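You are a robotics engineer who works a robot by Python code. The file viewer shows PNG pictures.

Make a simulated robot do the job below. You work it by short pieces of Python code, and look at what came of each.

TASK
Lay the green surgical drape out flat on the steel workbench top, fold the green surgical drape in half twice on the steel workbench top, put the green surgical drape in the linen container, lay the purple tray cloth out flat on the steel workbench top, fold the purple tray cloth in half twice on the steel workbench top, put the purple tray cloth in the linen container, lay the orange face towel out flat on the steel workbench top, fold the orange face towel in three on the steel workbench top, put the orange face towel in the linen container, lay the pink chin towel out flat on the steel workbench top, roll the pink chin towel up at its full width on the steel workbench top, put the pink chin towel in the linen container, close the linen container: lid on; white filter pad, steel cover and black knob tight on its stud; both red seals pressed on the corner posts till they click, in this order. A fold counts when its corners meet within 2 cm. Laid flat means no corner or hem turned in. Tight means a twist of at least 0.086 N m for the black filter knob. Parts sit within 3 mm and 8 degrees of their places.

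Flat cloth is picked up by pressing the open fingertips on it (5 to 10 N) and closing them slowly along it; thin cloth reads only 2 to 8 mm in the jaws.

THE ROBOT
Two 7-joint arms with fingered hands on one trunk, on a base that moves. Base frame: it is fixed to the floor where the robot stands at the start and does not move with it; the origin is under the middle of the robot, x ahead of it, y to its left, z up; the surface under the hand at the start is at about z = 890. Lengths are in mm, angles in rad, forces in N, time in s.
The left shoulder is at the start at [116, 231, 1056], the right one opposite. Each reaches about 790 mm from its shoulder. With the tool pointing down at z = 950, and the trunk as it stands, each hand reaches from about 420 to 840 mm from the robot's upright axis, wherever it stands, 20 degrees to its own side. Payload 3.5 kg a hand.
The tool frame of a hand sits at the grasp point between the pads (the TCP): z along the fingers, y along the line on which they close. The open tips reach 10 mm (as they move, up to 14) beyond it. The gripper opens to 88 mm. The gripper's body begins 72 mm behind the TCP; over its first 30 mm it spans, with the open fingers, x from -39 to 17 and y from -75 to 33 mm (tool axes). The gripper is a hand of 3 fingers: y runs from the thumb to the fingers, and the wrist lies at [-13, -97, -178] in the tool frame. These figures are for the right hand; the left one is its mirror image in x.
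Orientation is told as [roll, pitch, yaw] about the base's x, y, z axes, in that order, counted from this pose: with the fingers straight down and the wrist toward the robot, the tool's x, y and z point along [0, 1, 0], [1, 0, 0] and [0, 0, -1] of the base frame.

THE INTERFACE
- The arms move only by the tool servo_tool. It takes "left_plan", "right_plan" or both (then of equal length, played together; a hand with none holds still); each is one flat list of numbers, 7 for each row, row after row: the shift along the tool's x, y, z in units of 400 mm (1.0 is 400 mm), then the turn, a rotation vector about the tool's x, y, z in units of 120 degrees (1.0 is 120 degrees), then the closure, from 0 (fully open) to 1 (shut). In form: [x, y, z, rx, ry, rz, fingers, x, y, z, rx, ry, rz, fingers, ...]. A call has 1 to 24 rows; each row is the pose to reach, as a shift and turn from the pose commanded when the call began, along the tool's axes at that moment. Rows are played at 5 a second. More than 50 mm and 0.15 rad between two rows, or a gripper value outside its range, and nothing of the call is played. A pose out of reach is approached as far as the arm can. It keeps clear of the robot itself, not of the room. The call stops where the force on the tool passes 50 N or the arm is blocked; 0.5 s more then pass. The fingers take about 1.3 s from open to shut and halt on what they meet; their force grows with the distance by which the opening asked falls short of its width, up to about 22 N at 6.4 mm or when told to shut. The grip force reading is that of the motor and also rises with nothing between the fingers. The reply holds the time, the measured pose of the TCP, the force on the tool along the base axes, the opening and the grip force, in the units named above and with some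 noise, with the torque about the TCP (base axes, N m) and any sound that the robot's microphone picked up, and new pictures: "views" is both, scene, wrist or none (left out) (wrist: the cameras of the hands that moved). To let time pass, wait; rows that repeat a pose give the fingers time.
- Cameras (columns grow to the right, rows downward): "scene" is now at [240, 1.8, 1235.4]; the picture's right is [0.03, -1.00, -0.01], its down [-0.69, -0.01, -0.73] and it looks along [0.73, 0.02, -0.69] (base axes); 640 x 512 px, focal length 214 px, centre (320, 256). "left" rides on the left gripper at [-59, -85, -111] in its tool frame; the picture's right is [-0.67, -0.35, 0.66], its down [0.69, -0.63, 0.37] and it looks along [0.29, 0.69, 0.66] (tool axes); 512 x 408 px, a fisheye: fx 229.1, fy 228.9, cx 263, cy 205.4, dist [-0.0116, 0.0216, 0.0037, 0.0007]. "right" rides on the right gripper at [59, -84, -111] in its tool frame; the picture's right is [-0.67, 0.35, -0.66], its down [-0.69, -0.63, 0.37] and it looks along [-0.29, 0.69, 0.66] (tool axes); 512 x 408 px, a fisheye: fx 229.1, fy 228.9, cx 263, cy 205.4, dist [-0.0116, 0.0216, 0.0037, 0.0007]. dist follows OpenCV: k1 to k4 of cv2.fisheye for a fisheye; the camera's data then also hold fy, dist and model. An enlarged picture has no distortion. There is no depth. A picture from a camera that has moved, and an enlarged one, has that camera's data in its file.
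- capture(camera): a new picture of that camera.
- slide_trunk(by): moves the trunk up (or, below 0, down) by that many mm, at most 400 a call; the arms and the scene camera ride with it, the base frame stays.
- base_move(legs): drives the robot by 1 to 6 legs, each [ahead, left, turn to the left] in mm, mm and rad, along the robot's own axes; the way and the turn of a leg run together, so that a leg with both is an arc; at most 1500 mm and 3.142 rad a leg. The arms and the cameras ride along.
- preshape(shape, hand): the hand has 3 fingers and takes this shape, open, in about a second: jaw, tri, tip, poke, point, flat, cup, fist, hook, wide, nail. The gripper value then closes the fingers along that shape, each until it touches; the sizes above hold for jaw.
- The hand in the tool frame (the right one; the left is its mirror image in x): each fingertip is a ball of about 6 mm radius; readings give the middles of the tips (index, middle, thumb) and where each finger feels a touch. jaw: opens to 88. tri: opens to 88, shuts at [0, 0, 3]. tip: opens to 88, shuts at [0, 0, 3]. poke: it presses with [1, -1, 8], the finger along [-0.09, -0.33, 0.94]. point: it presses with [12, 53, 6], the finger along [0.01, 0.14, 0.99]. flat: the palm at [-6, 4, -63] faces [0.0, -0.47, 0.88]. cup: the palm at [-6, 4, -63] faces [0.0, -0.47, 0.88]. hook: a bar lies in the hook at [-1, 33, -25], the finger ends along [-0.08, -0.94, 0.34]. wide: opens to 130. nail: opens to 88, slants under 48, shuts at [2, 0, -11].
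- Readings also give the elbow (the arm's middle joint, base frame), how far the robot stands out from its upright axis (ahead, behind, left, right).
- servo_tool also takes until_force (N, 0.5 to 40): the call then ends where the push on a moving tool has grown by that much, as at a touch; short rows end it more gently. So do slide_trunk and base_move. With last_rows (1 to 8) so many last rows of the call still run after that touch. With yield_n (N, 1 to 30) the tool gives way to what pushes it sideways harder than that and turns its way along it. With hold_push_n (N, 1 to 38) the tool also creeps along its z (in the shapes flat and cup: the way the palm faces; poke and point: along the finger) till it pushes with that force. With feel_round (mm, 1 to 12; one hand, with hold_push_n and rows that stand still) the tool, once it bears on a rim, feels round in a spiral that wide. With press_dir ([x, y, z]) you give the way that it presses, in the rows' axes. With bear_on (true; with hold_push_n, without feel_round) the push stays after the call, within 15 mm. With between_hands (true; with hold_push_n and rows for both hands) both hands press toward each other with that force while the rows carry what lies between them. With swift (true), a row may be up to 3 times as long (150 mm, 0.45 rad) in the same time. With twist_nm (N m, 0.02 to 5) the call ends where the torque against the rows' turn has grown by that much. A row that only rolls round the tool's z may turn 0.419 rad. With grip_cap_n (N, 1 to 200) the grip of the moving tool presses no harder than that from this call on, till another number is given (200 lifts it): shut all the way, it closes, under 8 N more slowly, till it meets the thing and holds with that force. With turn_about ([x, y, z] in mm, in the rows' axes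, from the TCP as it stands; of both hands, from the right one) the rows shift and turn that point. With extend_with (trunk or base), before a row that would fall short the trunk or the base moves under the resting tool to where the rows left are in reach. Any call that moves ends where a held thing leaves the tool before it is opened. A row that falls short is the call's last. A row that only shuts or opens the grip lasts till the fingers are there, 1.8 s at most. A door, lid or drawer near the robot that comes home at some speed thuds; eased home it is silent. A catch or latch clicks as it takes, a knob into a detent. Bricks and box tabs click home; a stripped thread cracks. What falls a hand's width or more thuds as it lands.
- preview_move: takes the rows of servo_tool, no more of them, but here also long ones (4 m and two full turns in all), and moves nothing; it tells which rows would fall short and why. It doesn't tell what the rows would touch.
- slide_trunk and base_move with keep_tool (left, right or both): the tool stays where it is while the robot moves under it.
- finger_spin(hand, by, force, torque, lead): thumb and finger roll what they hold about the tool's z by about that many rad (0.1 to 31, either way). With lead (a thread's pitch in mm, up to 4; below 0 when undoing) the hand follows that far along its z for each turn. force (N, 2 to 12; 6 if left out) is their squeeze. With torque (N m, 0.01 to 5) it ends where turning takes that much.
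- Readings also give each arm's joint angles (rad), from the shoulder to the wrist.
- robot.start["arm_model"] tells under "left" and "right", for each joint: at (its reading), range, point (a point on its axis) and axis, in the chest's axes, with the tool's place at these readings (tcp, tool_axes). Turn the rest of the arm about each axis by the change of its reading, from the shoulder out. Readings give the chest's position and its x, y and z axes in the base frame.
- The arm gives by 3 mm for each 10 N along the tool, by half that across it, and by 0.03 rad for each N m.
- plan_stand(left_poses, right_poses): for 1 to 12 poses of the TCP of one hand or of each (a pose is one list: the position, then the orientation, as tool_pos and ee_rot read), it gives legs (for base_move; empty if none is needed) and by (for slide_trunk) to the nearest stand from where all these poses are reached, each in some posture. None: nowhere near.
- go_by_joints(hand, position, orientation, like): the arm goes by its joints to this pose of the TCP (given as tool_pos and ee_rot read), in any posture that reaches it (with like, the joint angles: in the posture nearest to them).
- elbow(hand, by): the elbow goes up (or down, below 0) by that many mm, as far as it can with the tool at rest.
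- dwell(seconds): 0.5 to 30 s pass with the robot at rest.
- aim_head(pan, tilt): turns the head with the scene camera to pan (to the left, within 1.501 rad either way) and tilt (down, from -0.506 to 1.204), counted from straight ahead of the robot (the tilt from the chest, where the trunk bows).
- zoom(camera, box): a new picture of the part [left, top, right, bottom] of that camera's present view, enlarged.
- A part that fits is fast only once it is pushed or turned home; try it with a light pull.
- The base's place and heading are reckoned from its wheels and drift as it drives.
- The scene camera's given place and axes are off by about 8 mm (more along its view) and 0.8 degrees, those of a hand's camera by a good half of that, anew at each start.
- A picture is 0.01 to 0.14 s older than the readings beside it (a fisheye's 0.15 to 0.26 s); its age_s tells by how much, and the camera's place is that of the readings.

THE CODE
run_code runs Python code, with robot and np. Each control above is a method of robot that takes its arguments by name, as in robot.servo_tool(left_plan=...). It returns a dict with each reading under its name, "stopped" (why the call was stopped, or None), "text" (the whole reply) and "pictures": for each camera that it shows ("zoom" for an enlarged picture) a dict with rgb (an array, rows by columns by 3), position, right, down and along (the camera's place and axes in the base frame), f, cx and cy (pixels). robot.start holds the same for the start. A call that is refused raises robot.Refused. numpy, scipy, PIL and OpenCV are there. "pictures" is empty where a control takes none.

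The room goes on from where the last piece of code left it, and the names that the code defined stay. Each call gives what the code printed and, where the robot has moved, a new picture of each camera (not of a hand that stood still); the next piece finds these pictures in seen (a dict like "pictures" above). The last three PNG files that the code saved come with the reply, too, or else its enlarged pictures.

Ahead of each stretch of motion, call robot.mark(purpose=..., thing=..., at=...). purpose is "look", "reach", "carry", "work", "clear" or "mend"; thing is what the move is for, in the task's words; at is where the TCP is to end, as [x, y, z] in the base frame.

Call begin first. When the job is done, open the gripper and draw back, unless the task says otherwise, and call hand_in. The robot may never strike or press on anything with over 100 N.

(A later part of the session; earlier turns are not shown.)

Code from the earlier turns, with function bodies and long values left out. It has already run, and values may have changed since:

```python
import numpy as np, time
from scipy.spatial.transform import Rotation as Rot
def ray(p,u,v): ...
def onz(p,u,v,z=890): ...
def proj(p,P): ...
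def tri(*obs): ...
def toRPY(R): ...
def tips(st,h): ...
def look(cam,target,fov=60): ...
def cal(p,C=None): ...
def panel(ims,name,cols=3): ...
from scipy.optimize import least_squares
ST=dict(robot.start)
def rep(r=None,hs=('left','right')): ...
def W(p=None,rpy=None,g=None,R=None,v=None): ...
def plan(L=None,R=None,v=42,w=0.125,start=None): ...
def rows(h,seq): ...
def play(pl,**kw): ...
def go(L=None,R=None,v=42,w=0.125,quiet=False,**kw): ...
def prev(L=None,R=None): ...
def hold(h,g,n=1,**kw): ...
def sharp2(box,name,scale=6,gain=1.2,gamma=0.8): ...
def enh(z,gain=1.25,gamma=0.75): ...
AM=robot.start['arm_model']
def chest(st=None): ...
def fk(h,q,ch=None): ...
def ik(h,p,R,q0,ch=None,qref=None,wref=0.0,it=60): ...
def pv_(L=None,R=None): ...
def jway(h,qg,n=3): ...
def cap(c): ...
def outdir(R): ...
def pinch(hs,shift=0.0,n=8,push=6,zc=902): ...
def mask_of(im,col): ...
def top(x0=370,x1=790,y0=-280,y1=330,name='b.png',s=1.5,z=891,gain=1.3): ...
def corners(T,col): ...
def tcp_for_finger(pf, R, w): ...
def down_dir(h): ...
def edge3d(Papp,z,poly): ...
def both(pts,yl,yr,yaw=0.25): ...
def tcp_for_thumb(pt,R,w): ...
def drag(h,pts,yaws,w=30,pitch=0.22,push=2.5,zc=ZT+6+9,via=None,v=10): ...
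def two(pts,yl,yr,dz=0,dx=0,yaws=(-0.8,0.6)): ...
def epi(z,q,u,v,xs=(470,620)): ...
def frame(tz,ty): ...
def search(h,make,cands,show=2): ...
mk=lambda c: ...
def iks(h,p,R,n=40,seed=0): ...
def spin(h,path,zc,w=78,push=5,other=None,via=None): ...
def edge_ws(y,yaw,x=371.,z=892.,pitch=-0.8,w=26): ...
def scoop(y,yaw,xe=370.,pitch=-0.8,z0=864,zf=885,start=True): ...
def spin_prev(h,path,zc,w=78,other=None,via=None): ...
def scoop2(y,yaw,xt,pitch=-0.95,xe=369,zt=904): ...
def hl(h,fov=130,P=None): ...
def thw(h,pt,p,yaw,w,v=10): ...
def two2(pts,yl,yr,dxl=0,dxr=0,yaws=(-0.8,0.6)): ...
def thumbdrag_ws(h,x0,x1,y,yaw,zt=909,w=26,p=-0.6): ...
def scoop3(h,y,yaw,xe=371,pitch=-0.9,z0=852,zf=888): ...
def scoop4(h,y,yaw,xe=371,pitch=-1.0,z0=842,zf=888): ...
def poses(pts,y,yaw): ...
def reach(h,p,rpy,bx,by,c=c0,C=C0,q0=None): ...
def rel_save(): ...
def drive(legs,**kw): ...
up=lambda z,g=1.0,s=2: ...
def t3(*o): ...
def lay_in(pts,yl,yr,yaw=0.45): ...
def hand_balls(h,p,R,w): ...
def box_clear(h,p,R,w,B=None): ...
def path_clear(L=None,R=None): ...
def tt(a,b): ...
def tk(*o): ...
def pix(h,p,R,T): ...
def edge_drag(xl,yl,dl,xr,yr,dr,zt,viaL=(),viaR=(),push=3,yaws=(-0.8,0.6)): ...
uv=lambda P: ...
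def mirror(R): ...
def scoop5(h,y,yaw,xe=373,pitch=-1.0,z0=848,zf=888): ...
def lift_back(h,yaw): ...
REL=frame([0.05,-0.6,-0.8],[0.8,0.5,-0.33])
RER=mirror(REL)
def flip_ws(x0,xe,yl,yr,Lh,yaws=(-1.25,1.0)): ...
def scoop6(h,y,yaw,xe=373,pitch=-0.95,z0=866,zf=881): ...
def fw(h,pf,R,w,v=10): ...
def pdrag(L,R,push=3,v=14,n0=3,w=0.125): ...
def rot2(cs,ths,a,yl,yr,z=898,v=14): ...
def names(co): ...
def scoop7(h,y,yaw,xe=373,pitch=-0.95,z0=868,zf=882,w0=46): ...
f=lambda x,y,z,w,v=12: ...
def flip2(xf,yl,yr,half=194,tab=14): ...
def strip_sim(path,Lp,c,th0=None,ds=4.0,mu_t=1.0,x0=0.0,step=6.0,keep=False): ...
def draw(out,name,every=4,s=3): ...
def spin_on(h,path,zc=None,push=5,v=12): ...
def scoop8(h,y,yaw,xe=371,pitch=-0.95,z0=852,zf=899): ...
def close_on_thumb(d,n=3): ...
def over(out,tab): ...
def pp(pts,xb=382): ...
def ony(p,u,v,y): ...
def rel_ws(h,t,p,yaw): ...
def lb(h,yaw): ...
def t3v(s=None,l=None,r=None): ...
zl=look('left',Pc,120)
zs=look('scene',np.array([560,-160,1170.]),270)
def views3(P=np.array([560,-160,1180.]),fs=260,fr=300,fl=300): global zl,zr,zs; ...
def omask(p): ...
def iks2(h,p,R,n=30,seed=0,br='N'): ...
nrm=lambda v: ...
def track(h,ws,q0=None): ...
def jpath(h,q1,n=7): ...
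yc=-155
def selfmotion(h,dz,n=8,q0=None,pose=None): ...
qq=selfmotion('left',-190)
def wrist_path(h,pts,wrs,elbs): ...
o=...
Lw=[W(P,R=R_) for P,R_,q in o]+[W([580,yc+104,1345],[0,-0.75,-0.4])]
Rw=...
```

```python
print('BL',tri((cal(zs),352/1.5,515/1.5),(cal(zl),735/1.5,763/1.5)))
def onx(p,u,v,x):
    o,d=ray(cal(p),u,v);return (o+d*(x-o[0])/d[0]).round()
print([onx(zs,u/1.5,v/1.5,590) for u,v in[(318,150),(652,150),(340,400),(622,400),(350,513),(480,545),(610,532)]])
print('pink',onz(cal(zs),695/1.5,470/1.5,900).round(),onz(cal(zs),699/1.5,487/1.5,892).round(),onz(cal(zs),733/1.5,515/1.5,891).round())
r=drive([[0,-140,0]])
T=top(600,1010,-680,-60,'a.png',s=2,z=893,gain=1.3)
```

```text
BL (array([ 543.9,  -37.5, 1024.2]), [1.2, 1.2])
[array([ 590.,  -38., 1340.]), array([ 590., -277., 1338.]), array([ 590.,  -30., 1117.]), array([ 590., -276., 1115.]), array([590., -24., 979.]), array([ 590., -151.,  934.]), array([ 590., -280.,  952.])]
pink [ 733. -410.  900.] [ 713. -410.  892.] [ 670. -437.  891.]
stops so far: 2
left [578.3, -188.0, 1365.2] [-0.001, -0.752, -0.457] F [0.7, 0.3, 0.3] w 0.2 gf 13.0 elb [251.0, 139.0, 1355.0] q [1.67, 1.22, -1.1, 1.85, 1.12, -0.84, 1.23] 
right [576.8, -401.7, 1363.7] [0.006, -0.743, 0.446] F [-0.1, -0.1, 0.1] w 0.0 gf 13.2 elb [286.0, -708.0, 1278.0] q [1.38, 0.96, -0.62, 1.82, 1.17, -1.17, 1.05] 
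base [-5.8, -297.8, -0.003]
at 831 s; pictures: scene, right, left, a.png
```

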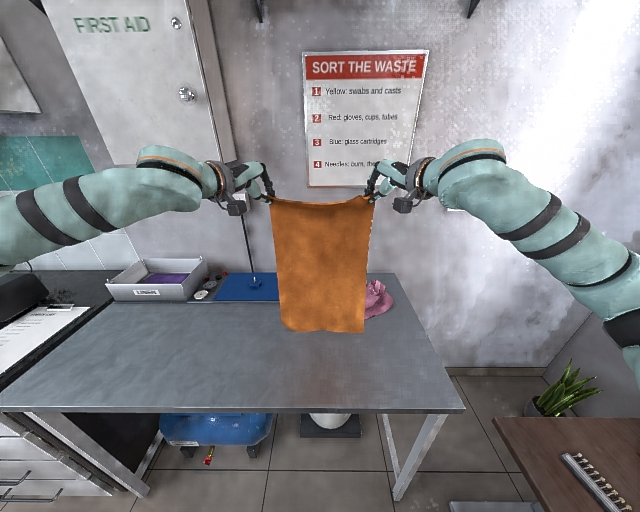

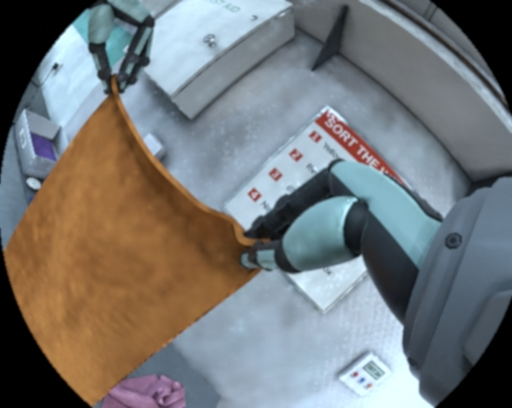

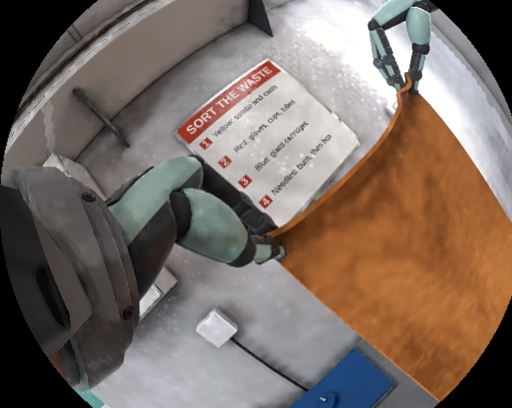

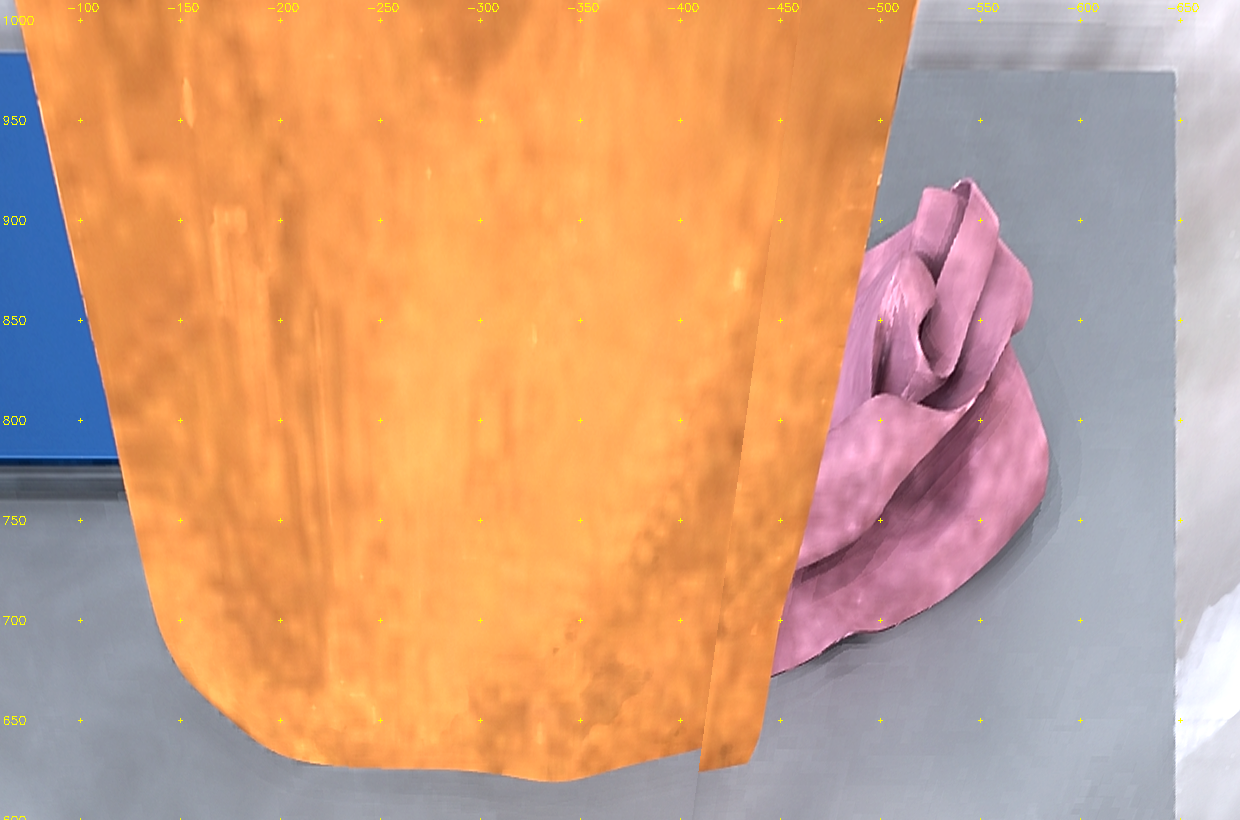

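```python
a1=look('scene',np.array([590,-190,970.]),60);a2=look('scene',np.array([590,-400,960.]),60)
l0=cap('left');a3=look('left',np.array([770,-160,895.]),90)
panel([up(a1,0.8,1),up(a2,0.8,1),up(a3,0.8,1.25)],'a.png',3)
print(proj(cal(l0),np.array([590,-180,950.])),proj(cal(cap('right')),np.array([590,-410,950.])))
a4=look('left',np.array([590,-190,970.]),200);a5=look('right',np.array([590,-400,970.]),200)
panel([up(a4,0.7,1.5),up(a5,0.7,1.5)],'b.png',2)
```

```text
[456.8 412. ] [ 69.9 418.3]
at 834 s; pictures: a.png, b.png
```

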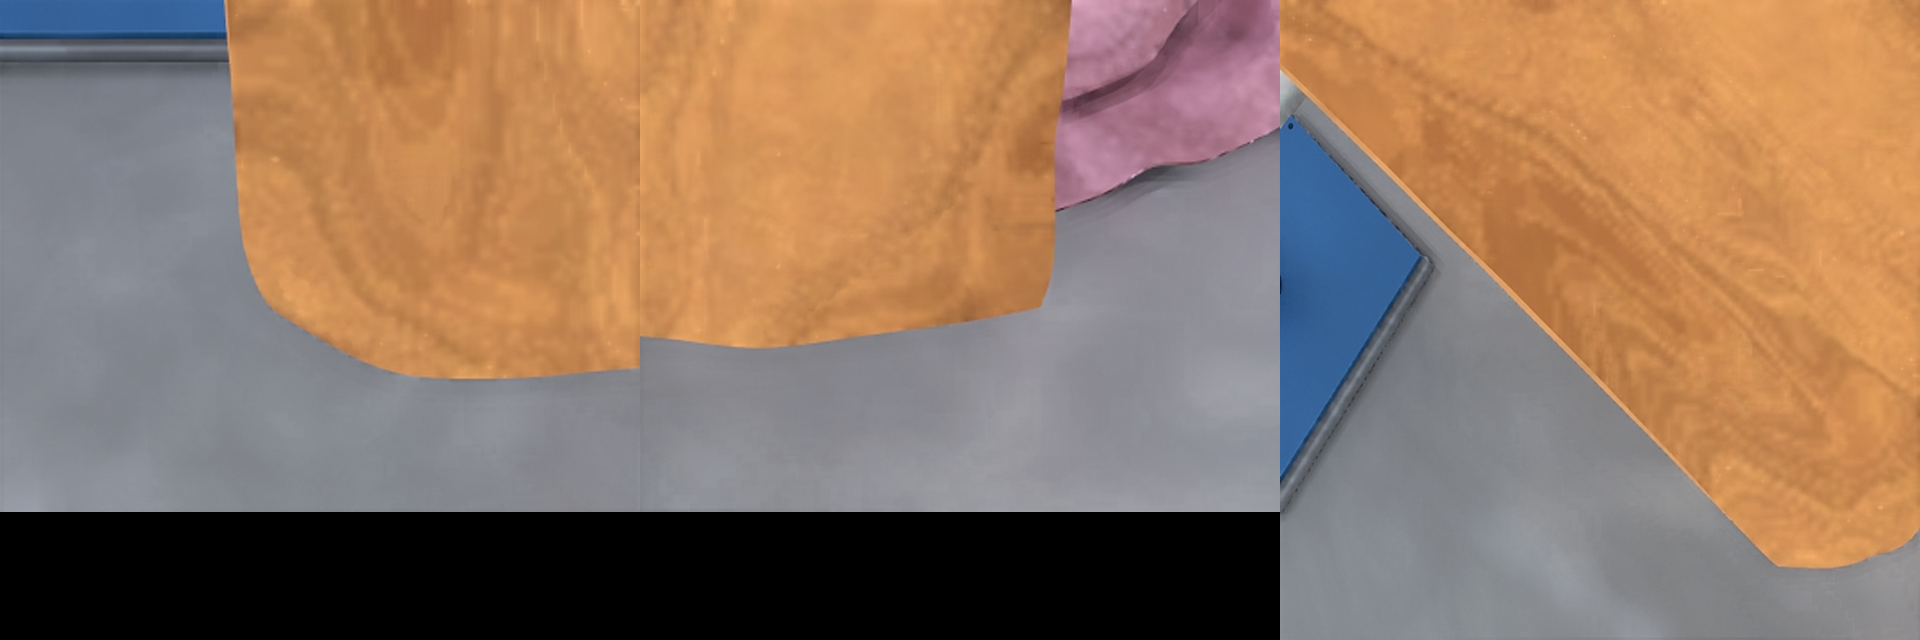

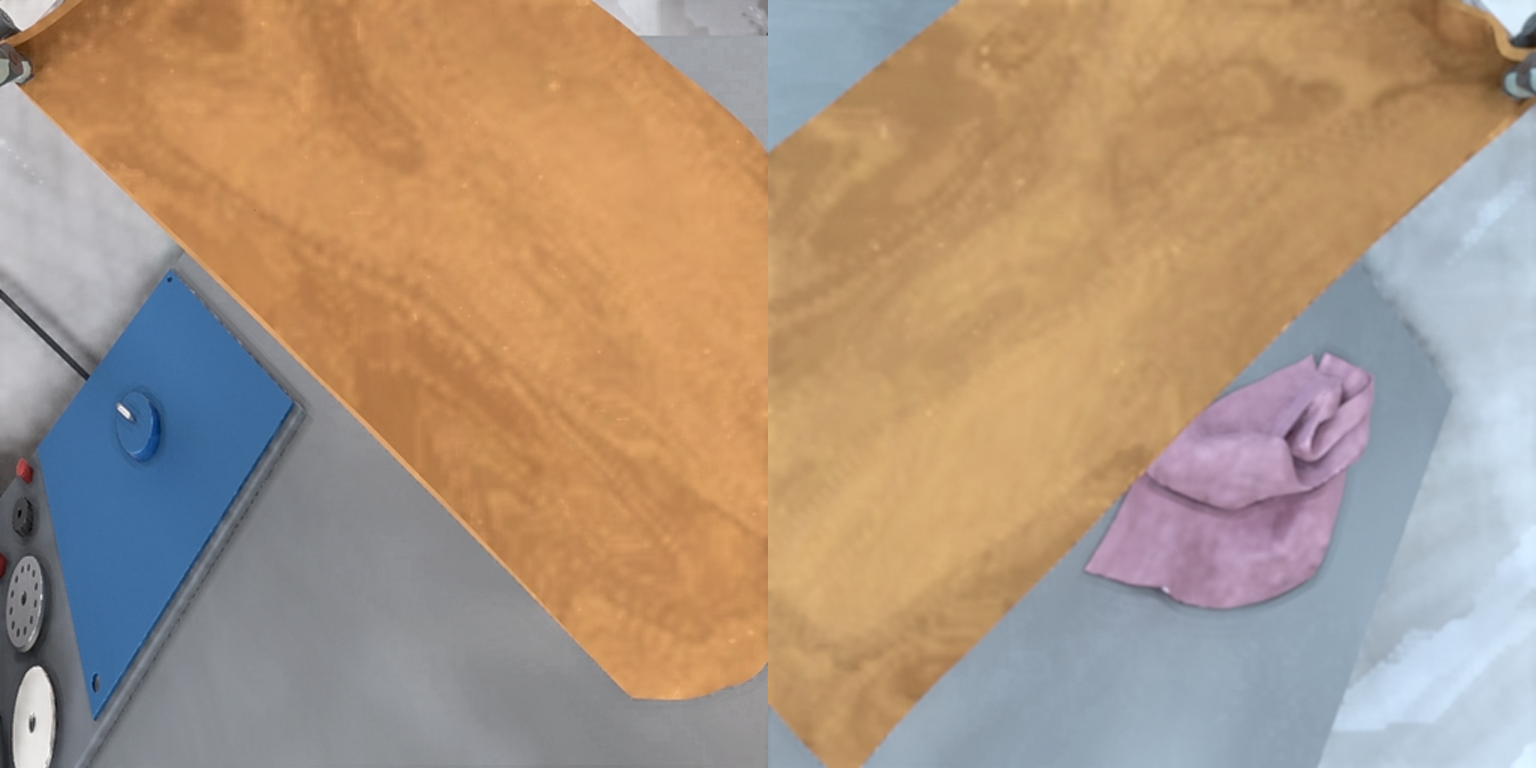

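```python
print('tray',onz(cal(a3),(1435-1280)/1.25,264/1.25,890).round(1),'lid',onz(cal(a3),(1423-1280)/1.25,256/1.25,901).round(1))
print('pink',onz(cal(a5),(1087-768)/1.5,571/1.5,891).round(),onz(cal(a5),(1135-768)/1.5,485/1.5,893).round(),onz(cal(a5),(1200-768)/1.5,410/1.5,893).round())
print('BR',tri((cal(a2),1041-640,306),(cal(a5),(850-768)/1.5,775/1.5)))
def two(pts,hw=107):
    return [W([x,y+hw,z],[0,p,-a]) for x,y,z,p,a in pts],[W([x,y-hw,z],[0,p,a]) for x,y,z,p,a in pts]
pts=[(700,-290,1360,-1.0,0.35),(795,-288,1335,-1.15,0.3),(770,-288,1275,-1.12,0.3),(690,-287,1195,-1.0,0.35),(580,-285,1085,-0.85,0.45),(480,-283,985,-0.75,0.5),(425,-282,930,-0.72,0.55),(408,-282,910,-0.72,0.55)]
Lw,Rw=two(pts);print(pv_(Lw,Rw))
for t in track('right',Rw)[::3]: print(t)
```

```text
tray [ 767.7 -150.9  890. ] lid [ 769.7 -148.4  901. ]
pink [ 671. -436.  891.] [ 704. -418.  893.] [ 755. -412.  893.]
BR (array([ 569.8, -418.1,  962.4]), [0.7, 0.7])
(True, 22, 'every row is in reach')
([1.37, 0.92, -0.63, 1.75, 1.1, -1.11, 1.02], np.float64(0.0), [290.0, -700.0, 1272.0])
([1.36, 0.66, -0.63, 1.31, 0.6, -0.68, 0.9], np.float64(0.0), [321.0, -636.0, 1241.0])
([1.41, 0.38, -0.5, 0.73, 0.17, -0.17, 0.75], np.float64(0.0), [337.0, -555.0, 1230.0])
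([1.04, 0.47, -0.48, 1.3, 0.18, -0.46, 0.86], np.float64(0.0), [299.0, -612.0, 1132.0])
([0.78, 0.57, -0.53, 1.67, 0.24, -0.62, 0.91], np.float64(0.0), [247.0, -659.0, 1079.0])
([0.53, 0.62, -0.57, 1.91, 0.21, -0.66, 0.91], np.float64(0.0), [185.0, -686.0, 1038.0])
([0.26, 0.61, -0.62, 2.03, 0.08, -0.6, 0.86], np.float64(0.0), [108.0, -695.0, 1004.0])
([0.04, 0.58, -0.65, 2.03, -0.13, -0.41, 0.8], np.float64(0.0), [38.0, -691.0, 987.0])
at 834 s; pictures: scene
```

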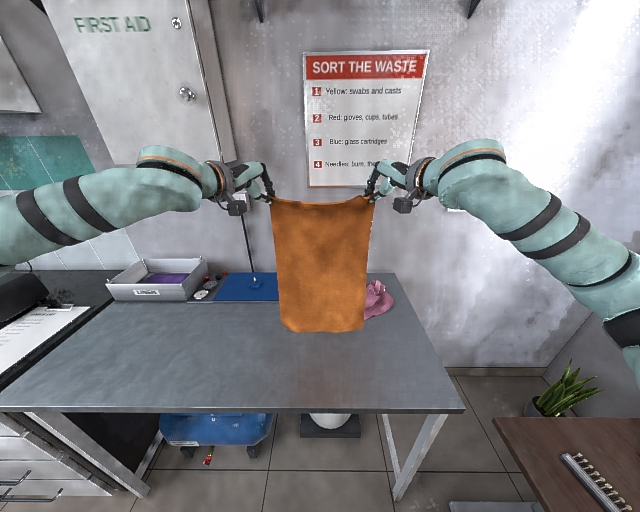

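```python
pts=[(700,-284,1358,-1.0,0.35),(808,-281,1325,-1.18,0.27),(804,-281,1296,-1.18,0.27),(768,-281,1257,-1.1,0.3),(690,-281,1177,-1.0,0.35),(580,-281,1066,-0.85,0.45),(480,-281,966,-0.75,0.5),(436,-281,925,-0.72,0.55),(418,-281,911,-0.72,0.55)]
Lw,Rw=two(pts,108);ok=pv_(Lw,Rw);print(ok)
robot.mark(purpose='work',thing='orange face towel',at=[418,-173,911])
if ok[0]:
    go(Lw[:2],Rw[:2],v=24,quiet=True)
    r=go(Lw[2:5],Rw[2:5],v=22)
    T=top(640,1000,-480,-100,'a.png',s=2.5,z=893,gain=1.2)
    zl=look('left',np.array([790,-281,900.]),200);zr=look('right',np.array([790,-281,900.]),200)
    panel([up(zl,0.7,1.5),up(zr,0.7,1.5)],'b.png',2)
```

```text
(True, 23, 'every row is in reach')
left joints allow a turn about the tool's z of: [5.236, -2.618] | right joints allow a turn about the tool's z of: [1.047, -5.236] | stops so far: 2
left [690.2, -172.1, 1176.5] [0.004, -1.005, -0.345] F [-0.7, -0.3, -0.2] w 0.2 gf 13.0 elb [279.0, 81.0, 1136.0] q [0.96, 0.71, -0.68, 1.51, 0.0, -0.5, 1.29] 
right [692.1, -388.9, 1179.4] [0.0, -1.006, 0.351] F [-0.3, 0.4, 0.5] w 0.0 gf 13.0 elb [279.0, -624.0, 1099.0] q [0.91, 0.48, -0.48, 1.46, 0.14, -0.52, 0.89]
at 842 s; pictures: scene, right, left, a.png, b.png
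```

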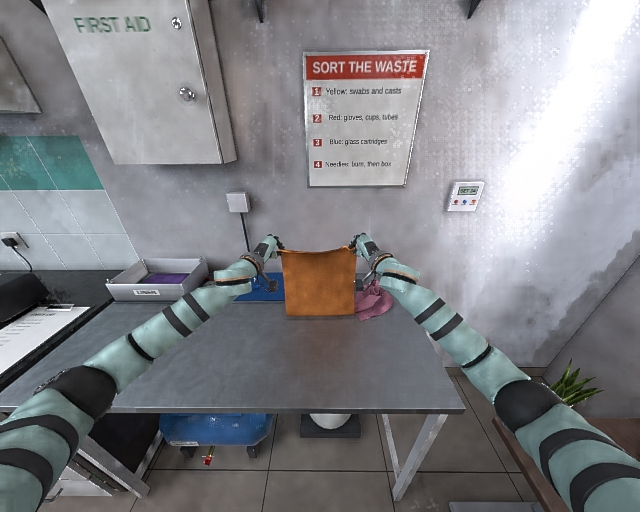

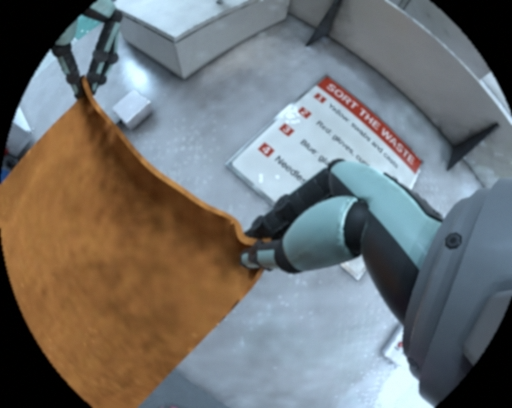

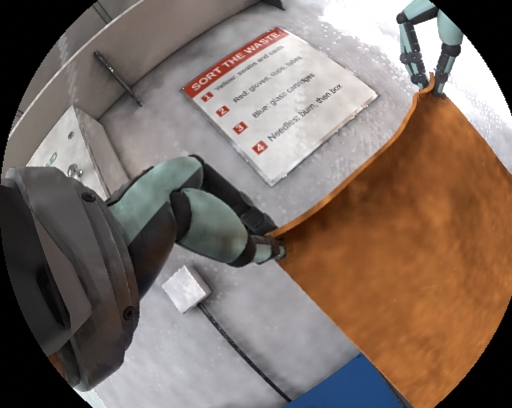

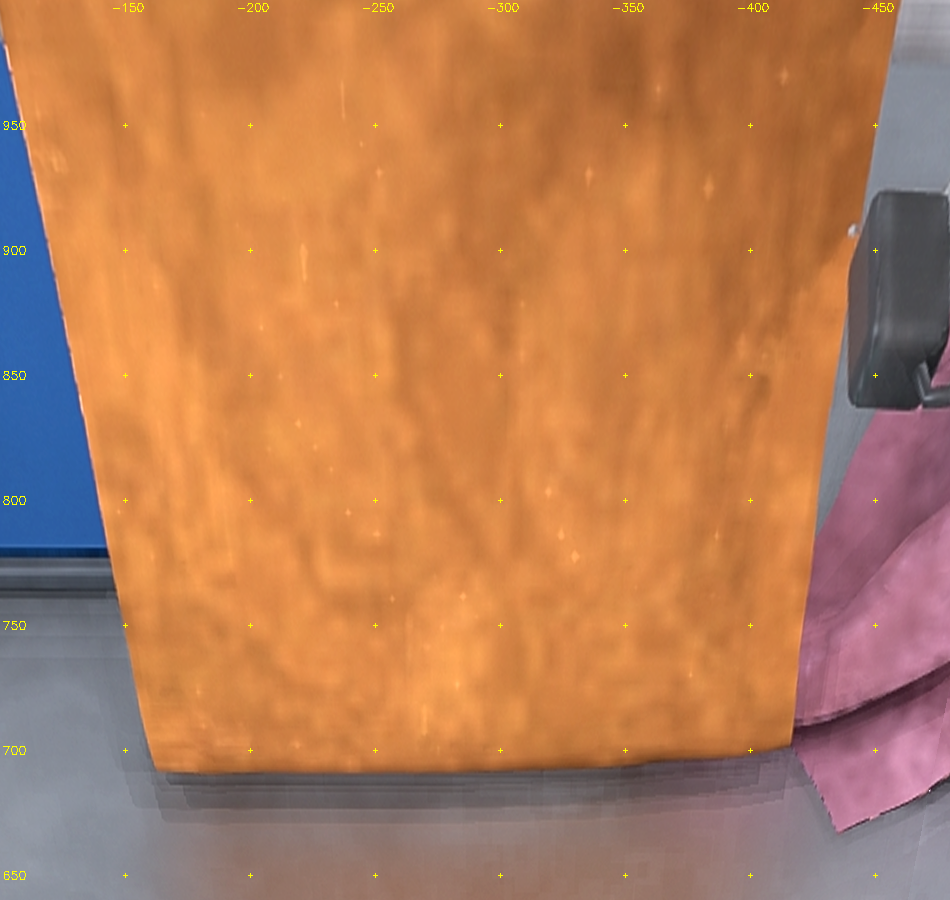

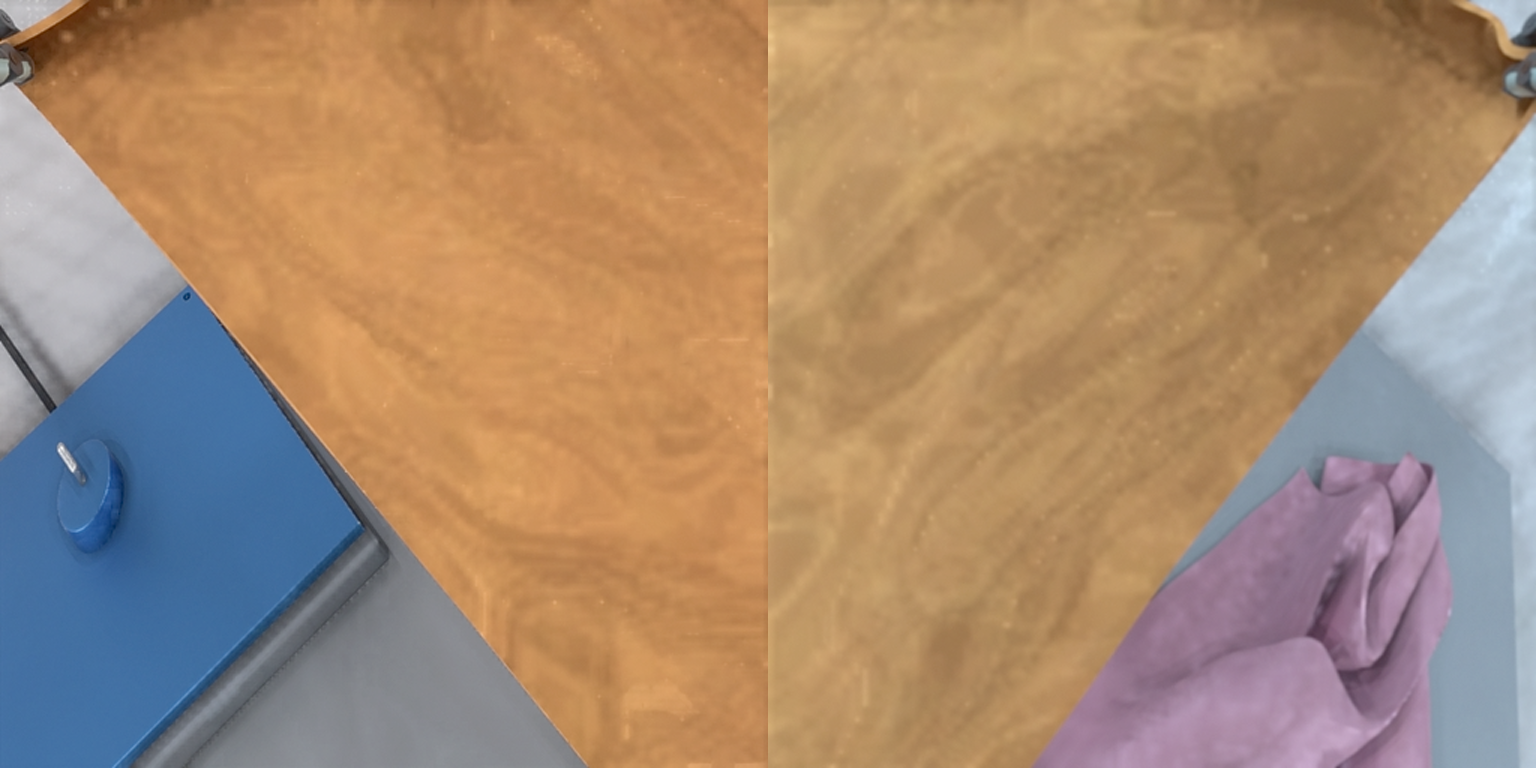

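```python
pts=[(580,-274,1066,-0.85,0.45),(480,-272,966,-0.75,0.5),(436,-272,925,-0.72,0.55),(418,-272,911,-0.72,0.55)]
Lw,Rw=two(pts,108)
r=go(Lw,Rw,v=24)
T=top(360,880,-480,-80,'a.png',s=2.2,z=893,gain=1.2)
zl=hl('left',200);zr=hl('right',200)
panel([up(zl,0.7,1.5),up(zr,0.7,1.5)],'b.png',2)
```

```text
left joints allow a turn about the tool's z of: [4.538, -1.396] | right joints allow a turn about the tool's z of: [0.698, -2.967] | stops so far: 2
left [418.4, -162.5, 910.3] [-0.003, -0.721, -0.545] F [0.4, 0.5, -0.3] w 0.2 gf 12.9 elb [61.0, 146.0, 1029.0] q [0.08, 0.8, -0.7, 2.04, -0.44, -0.37, 1.27] 
right [420.6, -379.3, 912.7] [-0.003, -0.716, 0.554] F [0.1, 0.2, 0.3] w 0.0 gf 12.8 elb [54.0, -685.0, 986.0] q [0.08, 0.57, -0.66, 2.01, -0.12, -0.43, 0.82]
at 846 s; pictures: scene, right, left, a.png, b.png
```

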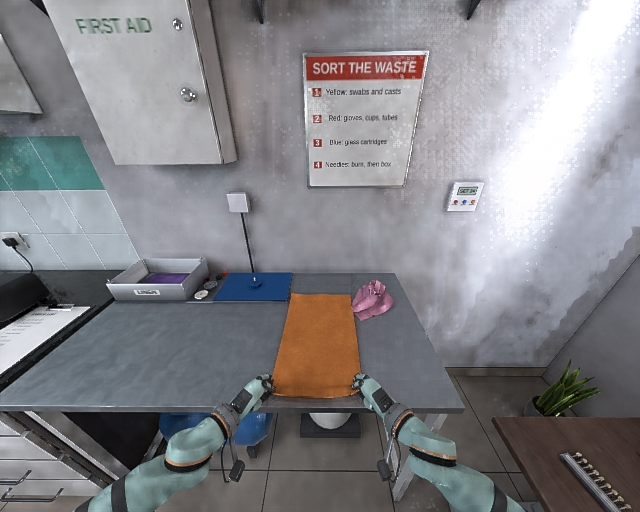

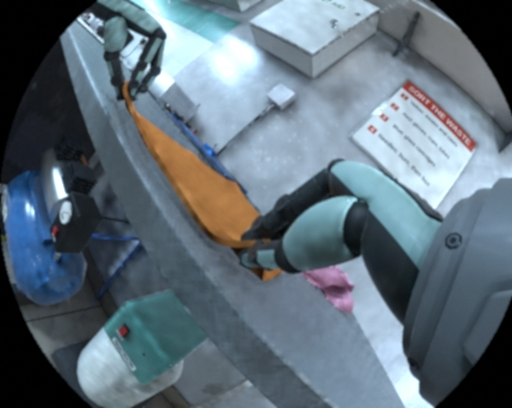

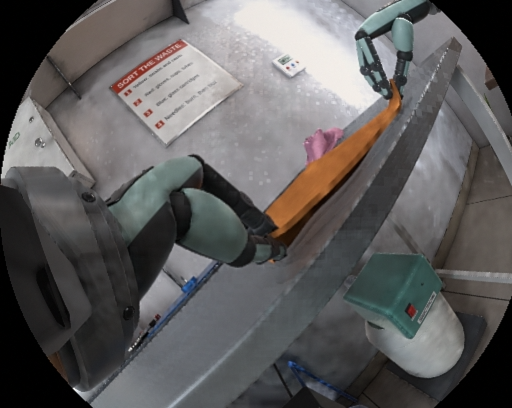

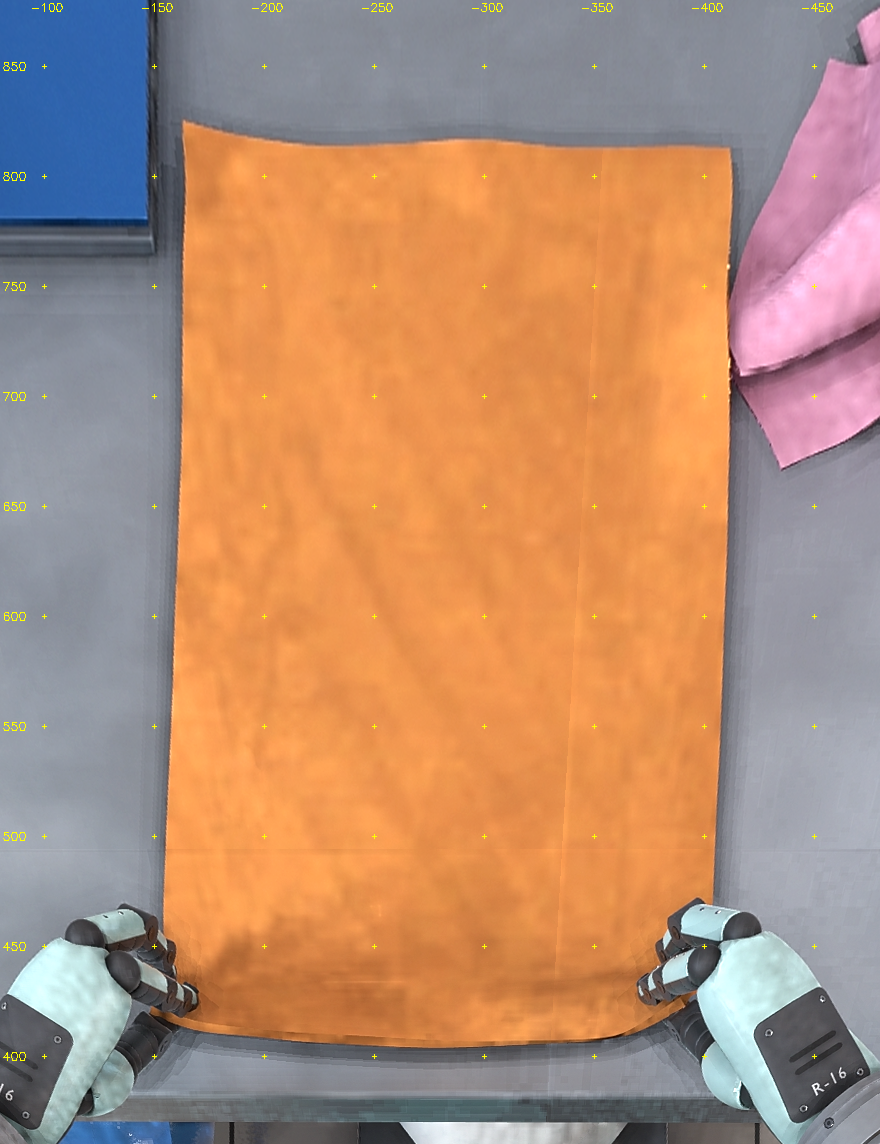

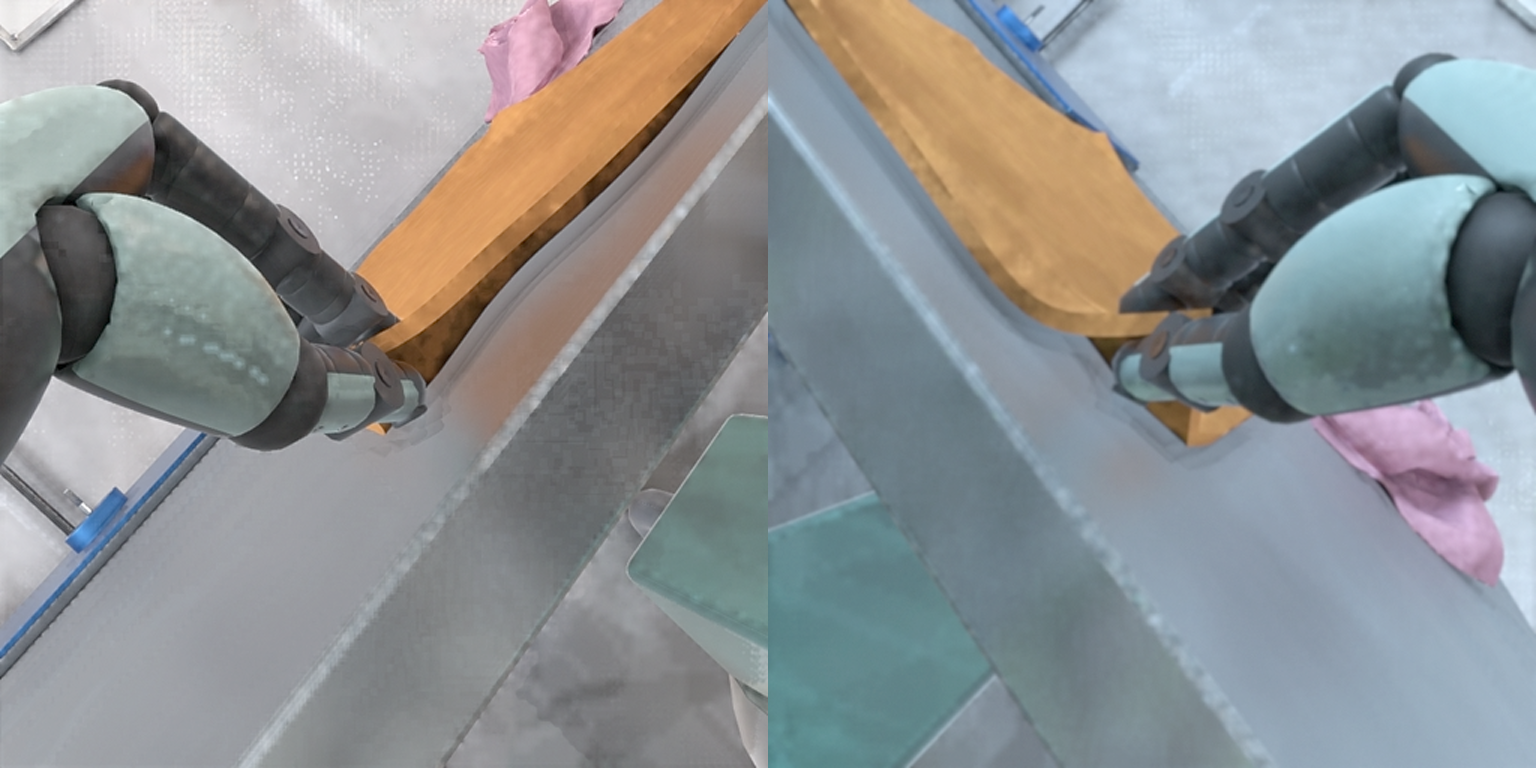

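```python
import inspect
print(REL,RER)
top(370,990,-640,0,name='b.png',s=1.5)
```

```text
[[-0.6  0.8  0. ]
 [ 0.6  0.5 -0.6]
 [-0.5 -0.3 -0.8]] [[ 0.6  0.8  0. ]
 [ 0.6 -0.5  0.6]
 [ 0.5 -0.3 -0.8]]
at 846 s; pictures: b.png
```

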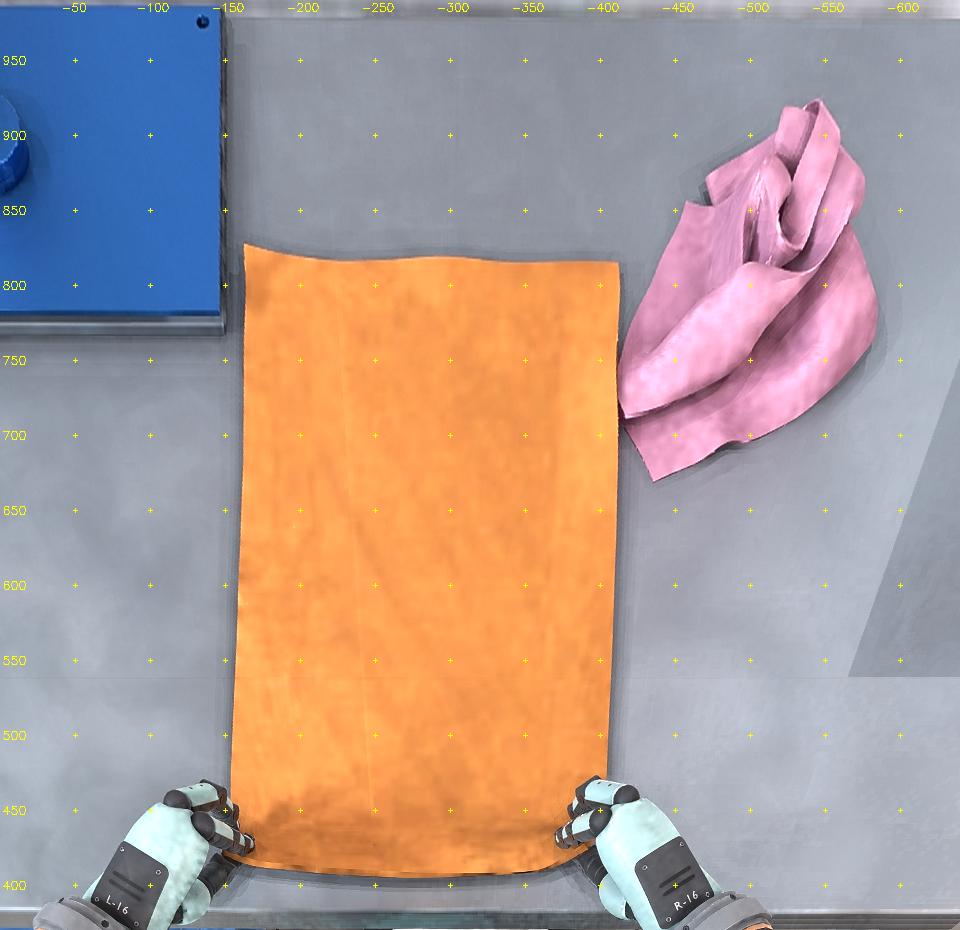

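```python
tl,tr=tips(ST,'left')[2],tips(ST,'right')[2];print(tl,tr)
L=rel_ws('left',tl,-0.72,-0.55);R=rel_ws('right',tr,-0.72,0.55)
print(pv_(L,R))
robot.mark(purpose='clear',thing='orange face towel',at=[float(v) for v in R[-1]['p']])
r=go(L,R)
T=top(350,900,-480,-90,name='b.png',s=2);corners(T,'orange')
```

```text
[ 414.7 -158.4  902.2] [ 418.7 -383.1  904.3]
(True, 7, 'every row is in reach')
left joints allow a turn about the tool's z of: [4.363, -1.396] | right joints allow a turn about the tool's z of: [0.873, -2.793] | stops so far: 2
left [377.8, -130.6, 944.6] [-0.001, -0.719, -0.545] F [0.2, 0.2, 0.6] w 30.2 gf 0.1 elb [18.0, 181.0, 1062.0] q [-0.07, 0.95, -0.59, 2.23, -0.4, -0.37, 1.29] 
right [382.8, -411.7, 947.7] [-0.003, -0.716, 0.554] F [0.4, -0.1, 0.4] w 31.9 gf 0.1 elb [19.0, -725.0, 1012.0] q [-0.03, 0.72, -0.6, 2.23, -0.05, -0.49, 0.84] 
{'NL': [401.0, -152.0], 'NR': [396.0, -400.0], 'FL': [827.0, -164.0], 'FR': [814.0, -411.0]} area 104798
at 848 s; pictures: scene, right, left, b.png
```

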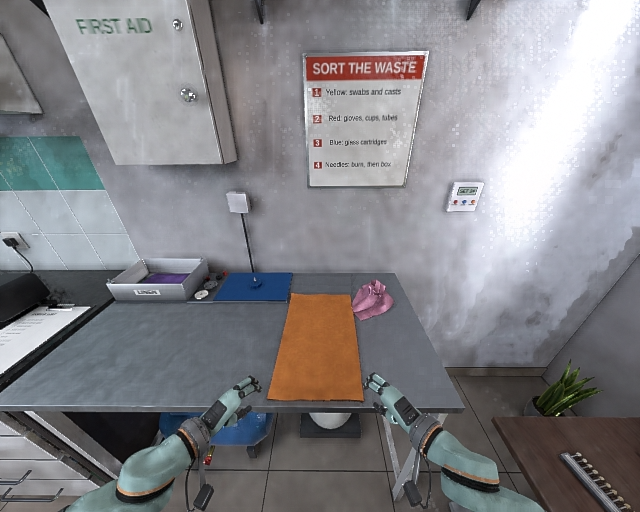

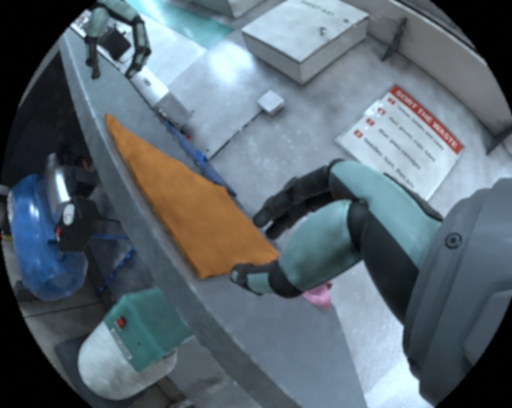

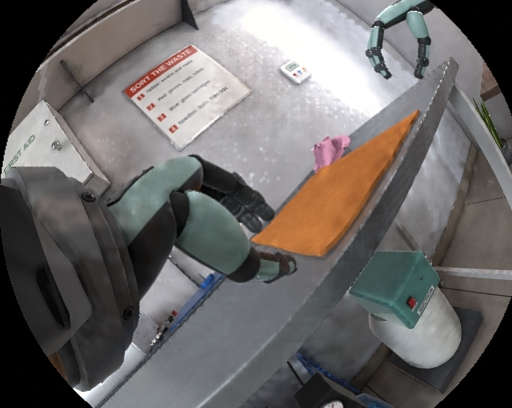

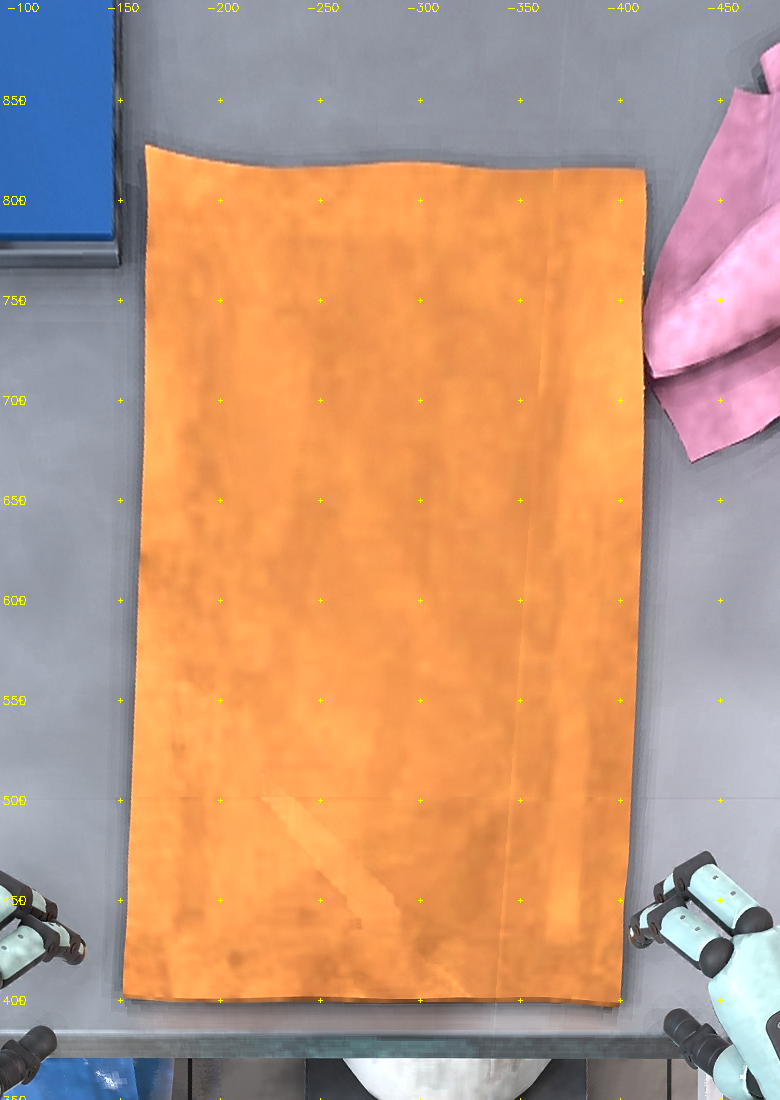

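```python
a=look('scene',[820,-165,893],40);b=look('right',[820,-165,893],70);c=look('left',[820,-290,893],100);d=look('scene',[815,-400,893],40)
panel([up(a,1,1),up(b,0.8,1.3),up(c,0.8,1.3),up(d,1,1)],'a.png',2)
print([x['rgb'].shape for x in (a,b,c,d)])
```

```text
[(512, 640, 3), (512, 512, 3), (512, 512, 3), (512, 640, 3)]
at 848 s; pictures: a.png
```

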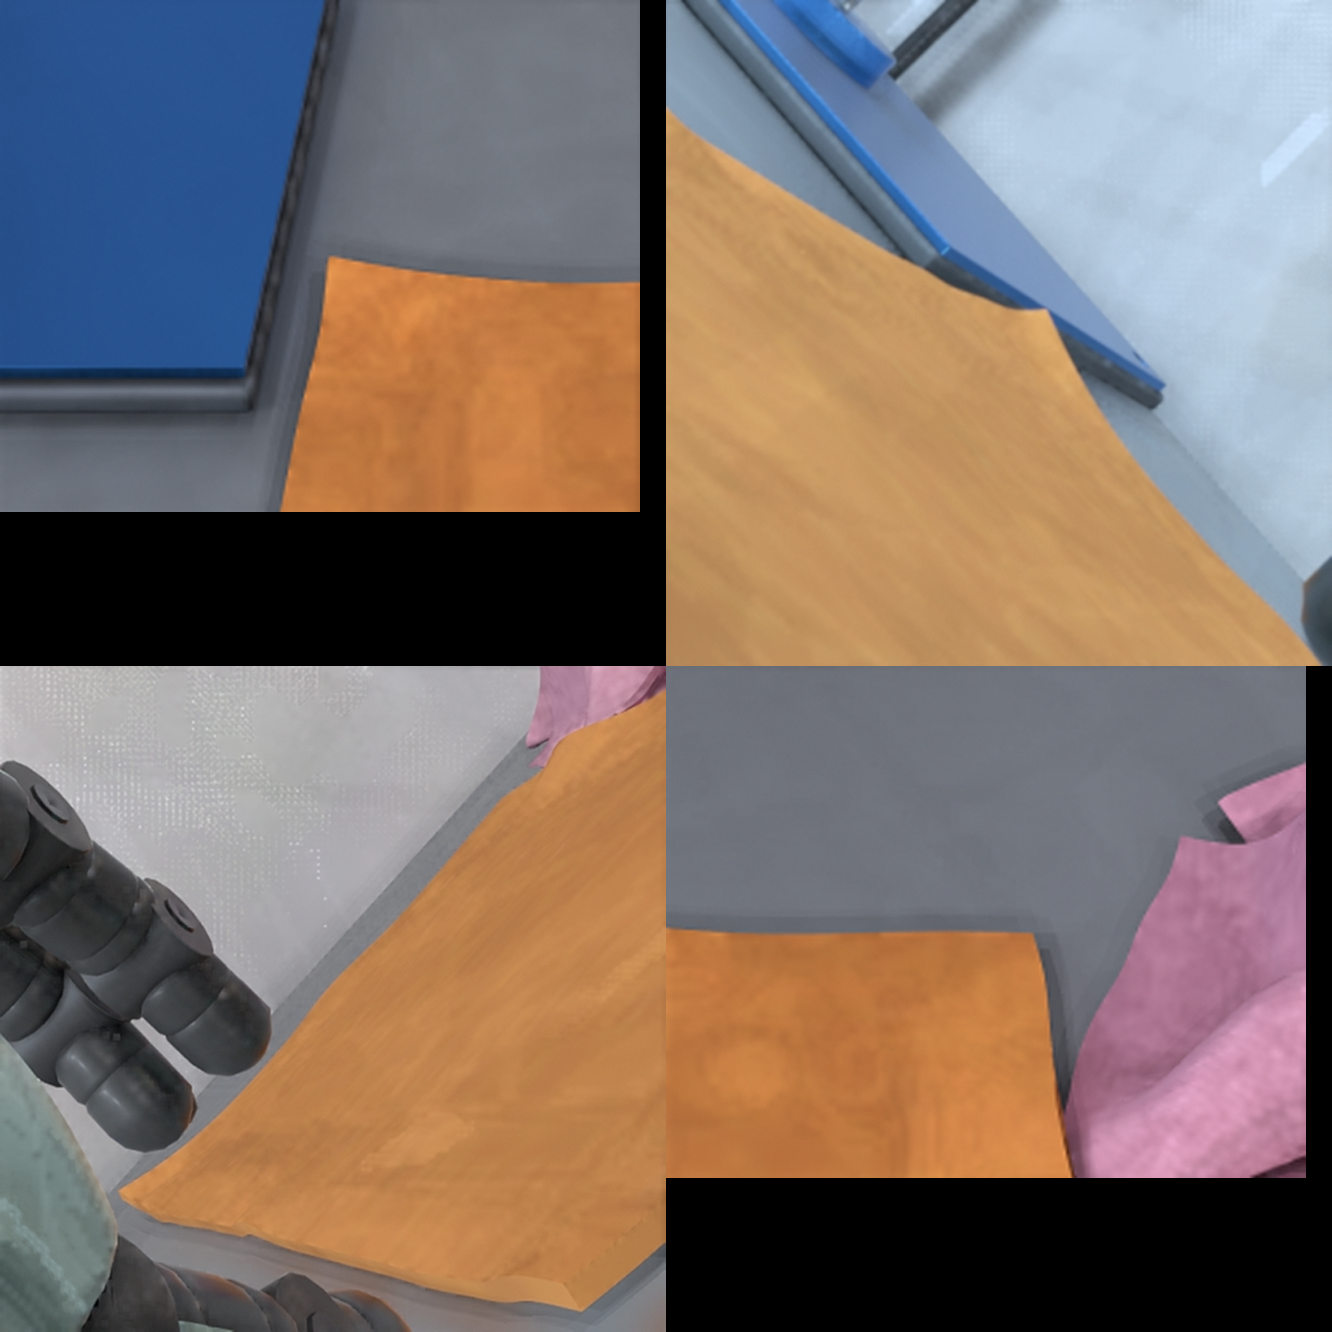

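```python
print(tri((cal(a),328,258),(cal(b),(1047-666)/1.3,311/1.3)))
print(tri((cal(a),328,258),(cal(c),120/1.3,(1193-666)/1.3)))
print(tri((cal(b),(1047-666)/1.3,311/1.3),(cal(c),120/1.3,(1193-666)/1.3)))
print(onz(cal(d),1034-666,934-666,894))
```

```text
(array([ 807. , -166.8,  907.7]), [0.7, 0.7])
(array([ 808.1, -166.3,  906.1]), [0.5, 0.5])
(array([ 808.5, -166.8,  906.8]), [1.0, 1.0])
[ 811.2 -411.9  894. ]
at 848 s; pictures: none, as the robot has not moved
```

```python
robot.mark(purpose='work',thing='orange face towel',at=[415,-375,910])
ok=edge_drag(452,-178,46,448,-378,38,899.5,yaws=(-0.6,0.6))
print(tips(ST,'left')[2],tips(ST,'right')[2])
T=top(330,880,-480,-90,name='b.png',s=2);corners(T,'orange')
```

```text
left joints allow a turn about the tool's z of: [4.712, -1.396] | right joints allow a turn about the tool's z of: [0.873, -3.665] | stops so far: 2
left [419.0, -187.6, 913.7] [-0.003, -0.603, -0.595] F [1.1, -0.8, 5.3] w 25.7 gf 0.2 elb [112.0, 157.0, 1054.0] q [0.28, 0.88, -0.87, 2.07, -0.15, -0.55, 1.23] 
right [425.6, -369.8, 913.7] [-0.005, -0.596, 0.606] F [1.1, -0.7, 4.0] w 26.0 gf 0.1 elb [96.0, -700.0, 1007.0] q [0.23, 0.65, -0.76, 2.03, 0.1, -0.6, 0.84] 
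[ 407.6 -179.8  900.8] [ 413.5 -378.3  901. ]
{'NL': [351.0, -159.0], 'NR': [358.0, -400.0], 'FL': [785.0, -149.0], 'FR': [780.0, -399.0]} area 100400
at 853 s; pictures: scene, right, left, b.png
```

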